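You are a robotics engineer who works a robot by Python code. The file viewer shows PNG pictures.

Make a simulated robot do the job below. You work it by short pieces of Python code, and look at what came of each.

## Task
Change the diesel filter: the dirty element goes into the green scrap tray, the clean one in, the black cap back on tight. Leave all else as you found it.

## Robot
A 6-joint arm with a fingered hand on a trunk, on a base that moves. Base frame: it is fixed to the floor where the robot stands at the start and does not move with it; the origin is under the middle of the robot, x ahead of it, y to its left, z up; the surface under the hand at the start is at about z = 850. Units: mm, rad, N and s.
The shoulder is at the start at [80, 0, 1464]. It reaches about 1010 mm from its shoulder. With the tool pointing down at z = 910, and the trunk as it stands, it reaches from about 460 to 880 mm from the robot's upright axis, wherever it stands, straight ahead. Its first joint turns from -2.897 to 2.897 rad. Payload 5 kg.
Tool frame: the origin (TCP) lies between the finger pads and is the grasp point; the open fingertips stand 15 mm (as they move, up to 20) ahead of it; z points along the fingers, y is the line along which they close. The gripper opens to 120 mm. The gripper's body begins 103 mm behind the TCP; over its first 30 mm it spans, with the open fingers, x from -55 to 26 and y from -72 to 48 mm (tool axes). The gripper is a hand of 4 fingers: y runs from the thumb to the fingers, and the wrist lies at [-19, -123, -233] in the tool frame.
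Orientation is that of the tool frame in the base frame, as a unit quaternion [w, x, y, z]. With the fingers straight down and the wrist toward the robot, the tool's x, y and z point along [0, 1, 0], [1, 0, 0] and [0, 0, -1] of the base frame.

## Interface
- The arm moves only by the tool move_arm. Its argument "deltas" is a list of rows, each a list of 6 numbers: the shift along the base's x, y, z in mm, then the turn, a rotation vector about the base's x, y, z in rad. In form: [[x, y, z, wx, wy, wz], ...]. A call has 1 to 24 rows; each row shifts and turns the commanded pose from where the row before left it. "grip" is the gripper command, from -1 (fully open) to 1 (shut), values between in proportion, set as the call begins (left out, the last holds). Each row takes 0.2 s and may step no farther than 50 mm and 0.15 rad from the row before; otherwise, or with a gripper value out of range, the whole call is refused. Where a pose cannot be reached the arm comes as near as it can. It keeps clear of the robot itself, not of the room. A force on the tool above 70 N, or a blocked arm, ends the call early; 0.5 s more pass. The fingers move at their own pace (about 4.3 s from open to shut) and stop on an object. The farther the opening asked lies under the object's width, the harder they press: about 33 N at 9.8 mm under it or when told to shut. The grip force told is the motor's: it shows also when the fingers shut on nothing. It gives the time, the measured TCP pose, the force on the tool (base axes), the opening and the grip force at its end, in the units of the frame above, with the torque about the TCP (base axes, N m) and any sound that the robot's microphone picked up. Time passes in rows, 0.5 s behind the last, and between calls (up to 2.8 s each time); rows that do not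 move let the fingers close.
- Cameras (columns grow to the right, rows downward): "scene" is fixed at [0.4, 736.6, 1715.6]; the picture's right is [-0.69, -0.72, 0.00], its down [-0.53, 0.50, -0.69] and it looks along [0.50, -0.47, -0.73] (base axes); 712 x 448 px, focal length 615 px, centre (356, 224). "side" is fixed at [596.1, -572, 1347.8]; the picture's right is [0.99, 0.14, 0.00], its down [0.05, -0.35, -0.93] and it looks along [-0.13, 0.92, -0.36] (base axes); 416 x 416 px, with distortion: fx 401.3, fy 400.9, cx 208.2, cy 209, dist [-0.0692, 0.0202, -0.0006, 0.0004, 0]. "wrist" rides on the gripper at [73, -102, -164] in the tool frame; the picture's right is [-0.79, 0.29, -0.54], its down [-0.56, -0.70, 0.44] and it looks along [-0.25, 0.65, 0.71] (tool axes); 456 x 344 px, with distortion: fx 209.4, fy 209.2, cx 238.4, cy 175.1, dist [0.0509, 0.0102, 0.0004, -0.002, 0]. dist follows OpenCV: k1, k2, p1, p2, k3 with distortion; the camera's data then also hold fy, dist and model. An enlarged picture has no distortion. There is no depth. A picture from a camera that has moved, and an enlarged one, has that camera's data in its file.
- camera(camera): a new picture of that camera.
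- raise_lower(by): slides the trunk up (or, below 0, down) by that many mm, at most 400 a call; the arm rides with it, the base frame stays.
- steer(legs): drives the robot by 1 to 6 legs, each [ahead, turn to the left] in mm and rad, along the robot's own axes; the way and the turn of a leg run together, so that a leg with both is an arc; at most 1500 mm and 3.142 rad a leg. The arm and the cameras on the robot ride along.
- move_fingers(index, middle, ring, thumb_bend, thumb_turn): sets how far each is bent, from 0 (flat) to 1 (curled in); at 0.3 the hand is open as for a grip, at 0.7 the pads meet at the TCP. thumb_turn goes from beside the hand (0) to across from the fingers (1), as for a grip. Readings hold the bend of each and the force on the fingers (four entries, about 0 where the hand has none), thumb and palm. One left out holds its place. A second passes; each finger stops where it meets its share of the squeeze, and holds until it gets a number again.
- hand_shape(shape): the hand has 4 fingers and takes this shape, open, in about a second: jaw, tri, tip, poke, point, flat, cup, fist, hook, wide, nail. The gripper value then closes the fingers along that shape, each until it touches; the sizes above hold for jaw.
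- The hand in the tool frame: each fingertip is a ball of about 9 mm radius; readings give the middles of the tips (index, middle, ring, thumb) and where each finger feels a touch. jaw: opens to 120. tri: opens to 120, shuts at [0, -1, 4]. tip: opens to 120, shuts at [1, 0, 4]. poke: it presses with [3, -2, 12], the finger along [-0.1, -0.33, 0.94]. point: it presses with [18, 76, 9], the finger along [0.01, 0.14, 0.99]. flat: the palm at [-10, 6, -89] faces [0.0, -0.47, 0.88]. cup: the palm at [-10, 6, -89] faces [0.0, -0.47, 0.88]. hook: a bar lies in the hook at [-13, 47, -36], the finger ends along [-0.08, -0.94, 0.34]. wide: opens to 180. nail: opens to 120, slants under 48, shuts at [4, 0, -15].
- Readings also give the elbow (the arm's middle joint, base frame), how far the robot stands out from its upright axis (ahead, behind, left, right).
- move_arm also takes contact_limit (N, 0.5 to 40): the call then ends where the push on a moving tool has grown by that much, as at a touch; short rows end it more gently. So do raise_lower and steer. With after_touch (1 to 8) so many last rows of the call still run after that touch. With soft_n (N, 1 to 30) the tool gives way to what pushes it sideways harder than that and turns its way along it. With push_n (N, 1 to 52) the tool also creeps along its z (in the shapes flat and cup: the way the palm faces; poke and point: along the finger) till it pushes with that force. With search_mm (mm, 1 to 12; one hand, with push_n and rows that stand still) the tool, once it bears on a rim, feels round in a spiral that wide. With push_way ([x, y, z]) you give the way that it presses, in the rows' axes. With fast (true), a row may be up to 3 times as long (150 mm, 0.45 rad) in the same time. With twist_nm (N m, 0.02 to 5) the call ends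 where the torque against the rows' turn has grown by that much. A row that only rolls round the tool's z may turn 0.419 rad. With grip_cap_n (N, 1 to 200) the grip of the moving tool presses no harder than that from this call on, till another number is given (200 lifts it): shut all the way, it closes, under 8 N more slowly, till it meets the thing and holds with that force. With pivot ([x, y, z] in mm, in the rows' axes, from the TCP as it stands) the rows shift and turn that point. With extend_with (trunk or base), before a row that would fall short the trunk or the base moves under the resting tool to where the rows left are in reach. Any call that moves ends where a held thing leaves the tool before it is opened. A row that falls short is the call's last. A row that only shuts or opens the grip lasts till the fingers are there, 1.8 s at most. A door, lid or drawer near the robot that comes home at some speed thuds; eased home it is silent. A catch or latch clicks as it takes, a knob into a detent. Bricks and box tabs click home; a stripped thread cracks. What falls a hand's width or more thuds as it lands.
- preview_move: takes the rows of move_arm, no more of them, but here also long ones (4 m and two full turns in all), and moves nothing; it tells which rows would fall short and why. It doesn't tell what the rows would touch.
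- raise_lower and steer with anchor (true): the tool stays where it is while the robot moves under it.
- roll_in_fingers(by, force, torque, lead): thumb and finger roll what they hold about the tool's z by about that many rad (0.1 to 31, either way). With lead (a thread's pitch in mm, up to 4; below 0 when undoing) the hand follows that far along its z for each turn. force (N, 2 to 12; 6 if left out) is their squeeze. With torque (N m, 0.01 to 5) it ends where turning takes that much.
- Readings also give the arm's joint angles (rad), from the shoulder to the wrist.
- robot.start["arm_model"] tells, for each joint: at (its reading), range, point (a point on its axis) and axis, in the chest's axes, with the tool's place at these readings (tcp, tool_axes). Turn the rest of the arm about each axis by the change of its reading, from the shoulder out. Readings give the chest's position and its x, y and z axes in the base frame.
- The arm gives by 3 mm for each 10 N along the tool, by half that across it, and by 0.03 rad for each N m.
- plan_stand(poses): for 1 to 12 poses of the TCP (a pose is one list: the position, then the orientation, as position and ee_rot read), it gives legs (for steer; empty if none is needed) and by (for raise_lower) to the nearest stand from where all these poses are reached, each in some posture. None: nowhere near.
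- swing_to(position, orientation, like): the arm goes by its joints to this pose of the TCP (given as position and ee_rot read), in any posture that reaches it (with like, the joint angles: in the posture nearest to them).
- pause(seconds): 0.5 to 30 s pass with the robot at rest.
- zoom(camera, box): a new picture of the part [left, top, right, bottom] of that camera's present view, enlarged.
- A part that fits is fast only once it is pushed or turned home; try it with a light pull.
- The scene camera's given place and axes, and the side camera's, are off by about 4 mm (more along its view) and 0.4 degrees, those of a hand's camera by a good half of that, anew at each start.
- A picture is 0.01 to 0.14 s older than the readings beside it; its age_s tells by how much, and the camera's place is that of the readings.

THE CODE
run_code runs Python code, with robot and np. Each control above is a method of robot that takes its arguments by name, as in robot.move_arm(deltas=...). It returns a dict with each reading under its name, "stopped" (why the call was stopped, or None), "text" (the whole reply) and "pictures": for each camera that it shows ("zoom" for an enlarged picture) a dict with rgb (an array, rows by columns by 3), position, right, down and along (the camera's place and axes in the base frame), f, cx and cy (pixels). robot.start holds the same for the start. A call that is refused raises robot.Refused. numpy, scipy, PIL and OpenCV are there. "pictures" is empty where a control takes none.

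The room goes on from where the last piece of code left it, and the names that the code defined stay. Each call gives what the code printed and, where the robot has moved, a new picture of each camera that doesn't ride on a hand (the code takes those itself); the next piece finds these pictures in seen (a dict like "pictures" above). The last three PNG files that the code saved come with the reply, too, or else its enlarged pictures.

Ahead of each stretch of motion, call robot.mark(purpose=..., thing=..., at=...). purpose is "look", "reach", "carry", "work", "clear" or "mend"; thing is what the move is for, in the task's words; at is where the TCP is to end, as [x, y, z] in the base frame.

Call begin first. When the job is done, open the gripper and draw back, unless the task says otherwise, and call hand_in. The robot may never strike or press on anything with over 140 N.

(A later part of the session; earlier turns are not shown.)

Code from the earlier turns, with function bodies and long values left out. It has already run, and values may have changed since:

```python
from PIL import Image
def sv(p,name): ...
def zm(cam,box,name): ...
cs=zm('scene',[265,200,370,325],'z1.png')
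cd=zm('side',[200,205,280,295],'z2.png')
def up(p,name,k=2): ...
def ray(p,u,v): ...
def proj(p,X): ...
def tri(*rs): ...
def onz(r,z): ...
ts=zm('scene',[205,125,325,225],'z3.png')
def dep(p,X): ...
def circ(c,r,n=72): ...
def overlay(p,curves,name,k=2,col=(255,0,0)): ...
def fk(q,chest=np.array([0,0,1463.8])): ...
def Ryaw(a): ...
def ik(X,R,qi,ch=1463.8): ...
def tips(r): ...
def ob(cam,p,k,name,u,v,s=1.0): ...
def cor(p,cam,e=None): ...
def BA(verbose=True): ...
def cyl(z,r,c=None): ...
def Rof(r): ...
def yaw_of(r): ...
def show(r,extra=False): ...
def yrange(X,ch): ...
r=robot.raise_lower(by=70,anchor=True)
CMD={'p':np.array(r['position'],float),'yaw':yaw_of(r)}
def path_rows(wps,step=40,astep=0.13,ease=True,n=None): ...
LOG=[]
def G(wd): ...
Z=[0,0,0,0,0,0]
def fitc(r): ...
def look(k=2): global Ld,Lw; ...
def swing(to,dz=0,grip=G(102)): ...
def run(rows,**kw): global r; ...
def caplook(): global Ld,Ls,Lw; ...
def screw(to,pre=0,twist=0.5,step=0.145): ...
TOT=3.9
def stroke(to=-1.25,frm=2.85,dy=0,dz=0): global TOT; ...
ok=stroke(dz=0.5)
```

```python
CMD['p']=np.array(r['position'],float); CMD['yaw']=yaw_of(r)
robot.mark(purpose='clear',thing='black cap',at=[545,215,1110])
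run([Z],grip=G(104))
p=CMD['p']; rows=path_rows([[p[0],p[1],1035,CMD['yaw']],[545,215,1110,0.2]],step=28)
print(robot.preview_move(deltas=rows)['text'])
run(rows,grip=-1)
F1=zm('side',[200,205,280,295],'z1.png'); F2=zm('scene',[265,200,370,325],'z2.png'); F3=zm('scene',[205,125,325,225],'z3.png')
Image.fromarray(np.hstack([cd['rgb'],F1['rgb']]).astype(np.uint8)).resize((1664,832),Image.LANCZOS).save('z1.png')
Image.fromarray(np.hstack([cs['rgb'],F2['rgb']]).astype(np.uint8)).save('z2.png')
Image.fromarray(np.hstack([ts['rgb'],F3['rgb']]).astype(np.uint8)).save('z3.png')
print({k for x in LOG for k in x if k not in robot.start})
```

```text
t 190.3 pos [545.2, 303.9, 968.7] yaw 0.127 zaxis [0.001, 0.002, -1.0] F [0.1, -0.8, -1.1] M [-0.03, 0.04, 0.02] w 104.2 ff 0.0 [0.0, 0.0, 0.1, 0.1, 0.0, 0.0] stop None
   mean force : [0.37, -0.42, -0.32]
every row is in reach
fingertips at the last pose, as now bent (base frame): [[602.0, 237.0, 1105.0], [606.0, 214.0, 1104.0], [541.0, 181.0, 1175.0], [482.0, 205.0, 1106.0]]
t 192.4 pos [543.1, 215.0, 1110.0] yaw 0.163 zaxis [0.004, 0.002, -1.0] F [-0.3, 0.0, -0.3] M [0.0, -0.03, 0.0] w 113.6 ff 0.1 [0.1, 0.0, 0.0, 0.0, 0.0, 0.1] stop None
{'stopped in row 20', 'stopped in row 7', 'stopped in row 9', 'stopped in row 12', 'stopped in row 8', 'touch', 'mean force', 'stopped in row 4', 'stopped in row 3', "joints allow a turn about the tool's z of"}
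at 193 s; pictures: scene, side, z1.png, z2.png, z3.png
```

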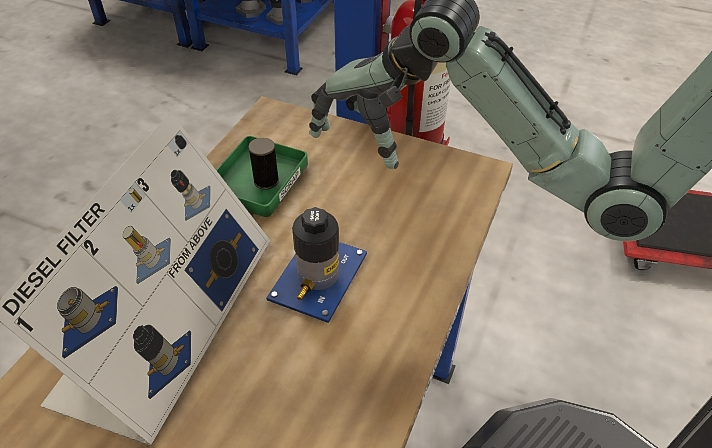

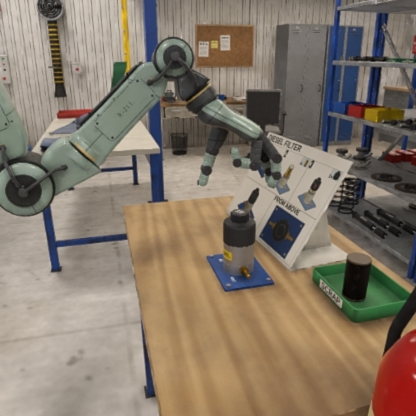

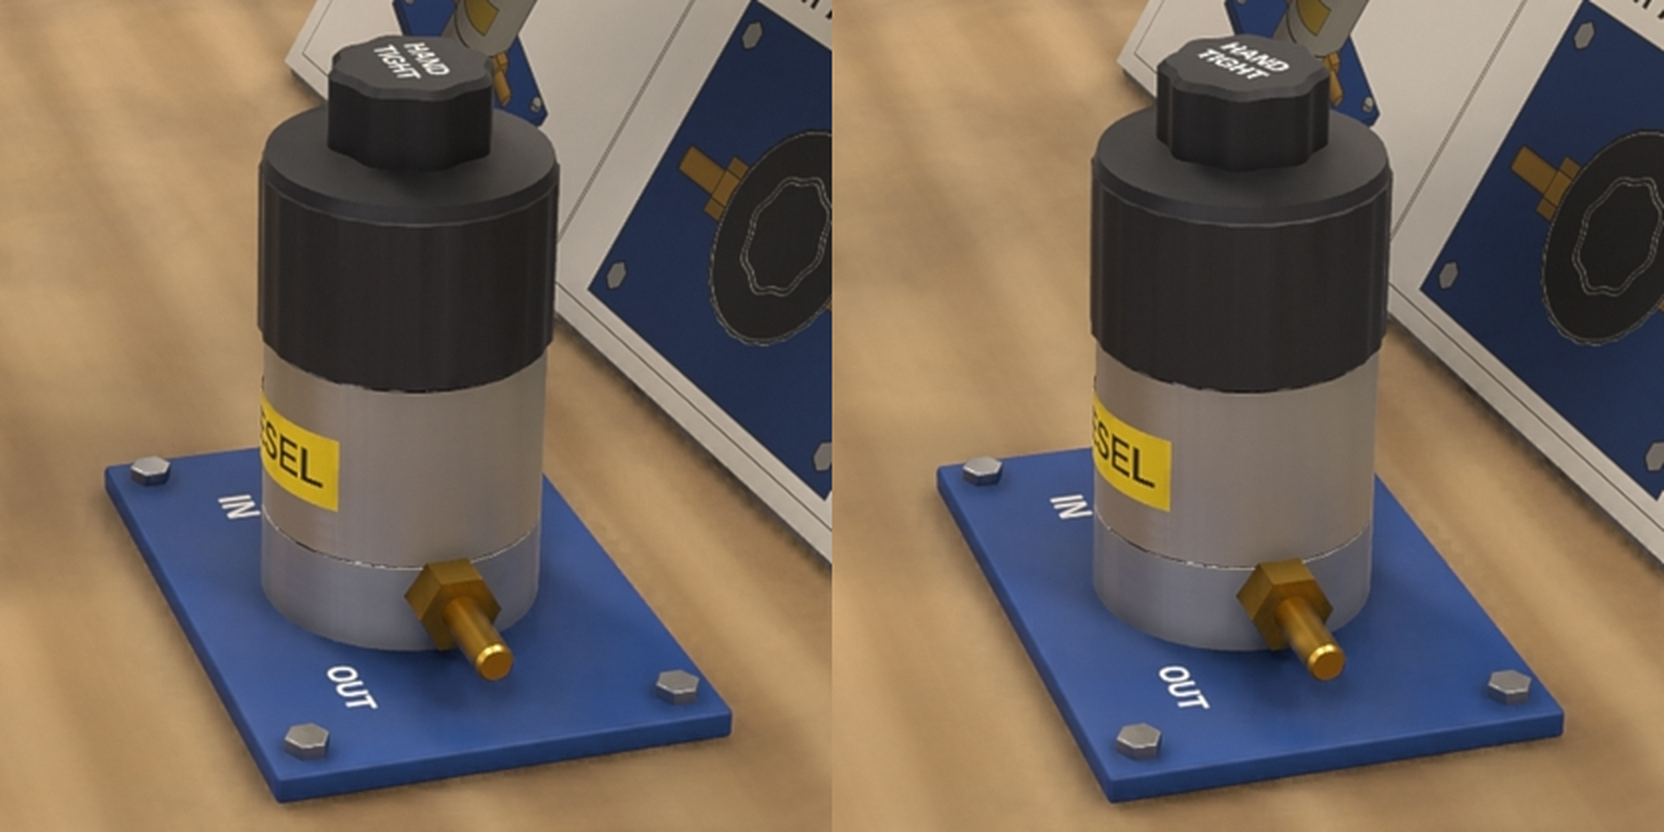

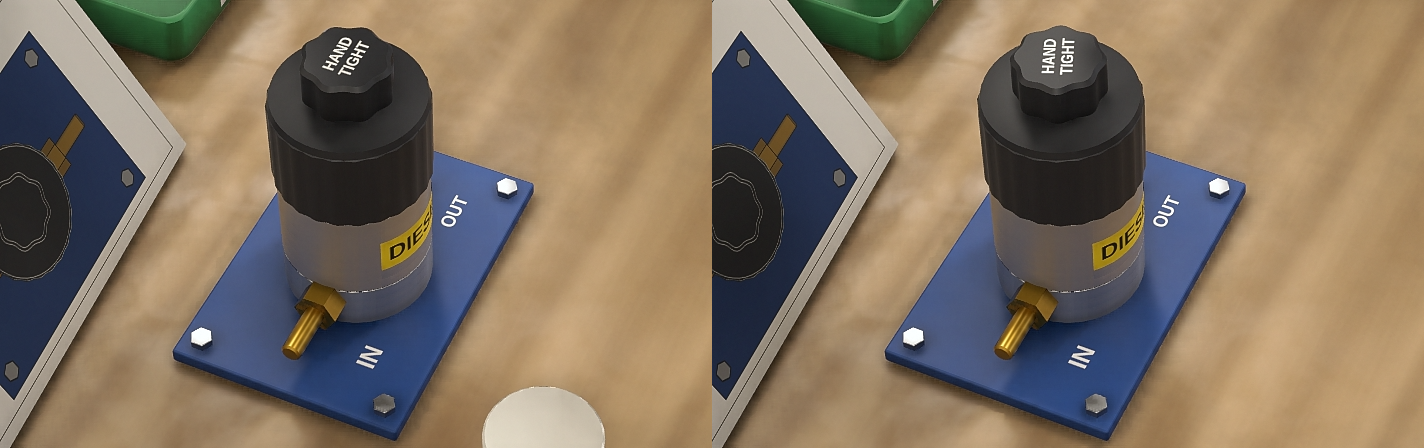

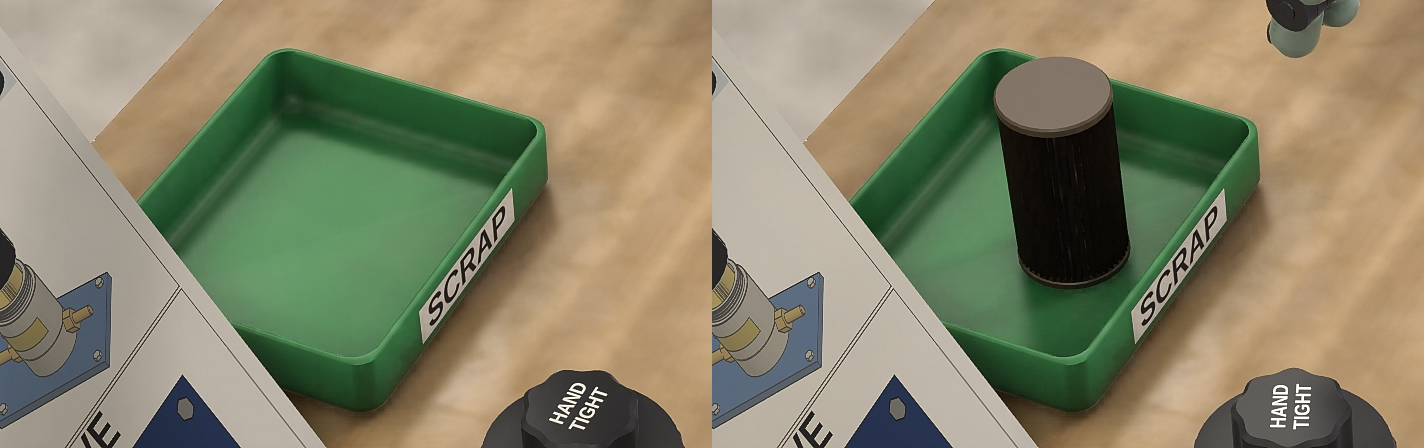

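Request:
hand_in()

```text
Handed in.
```

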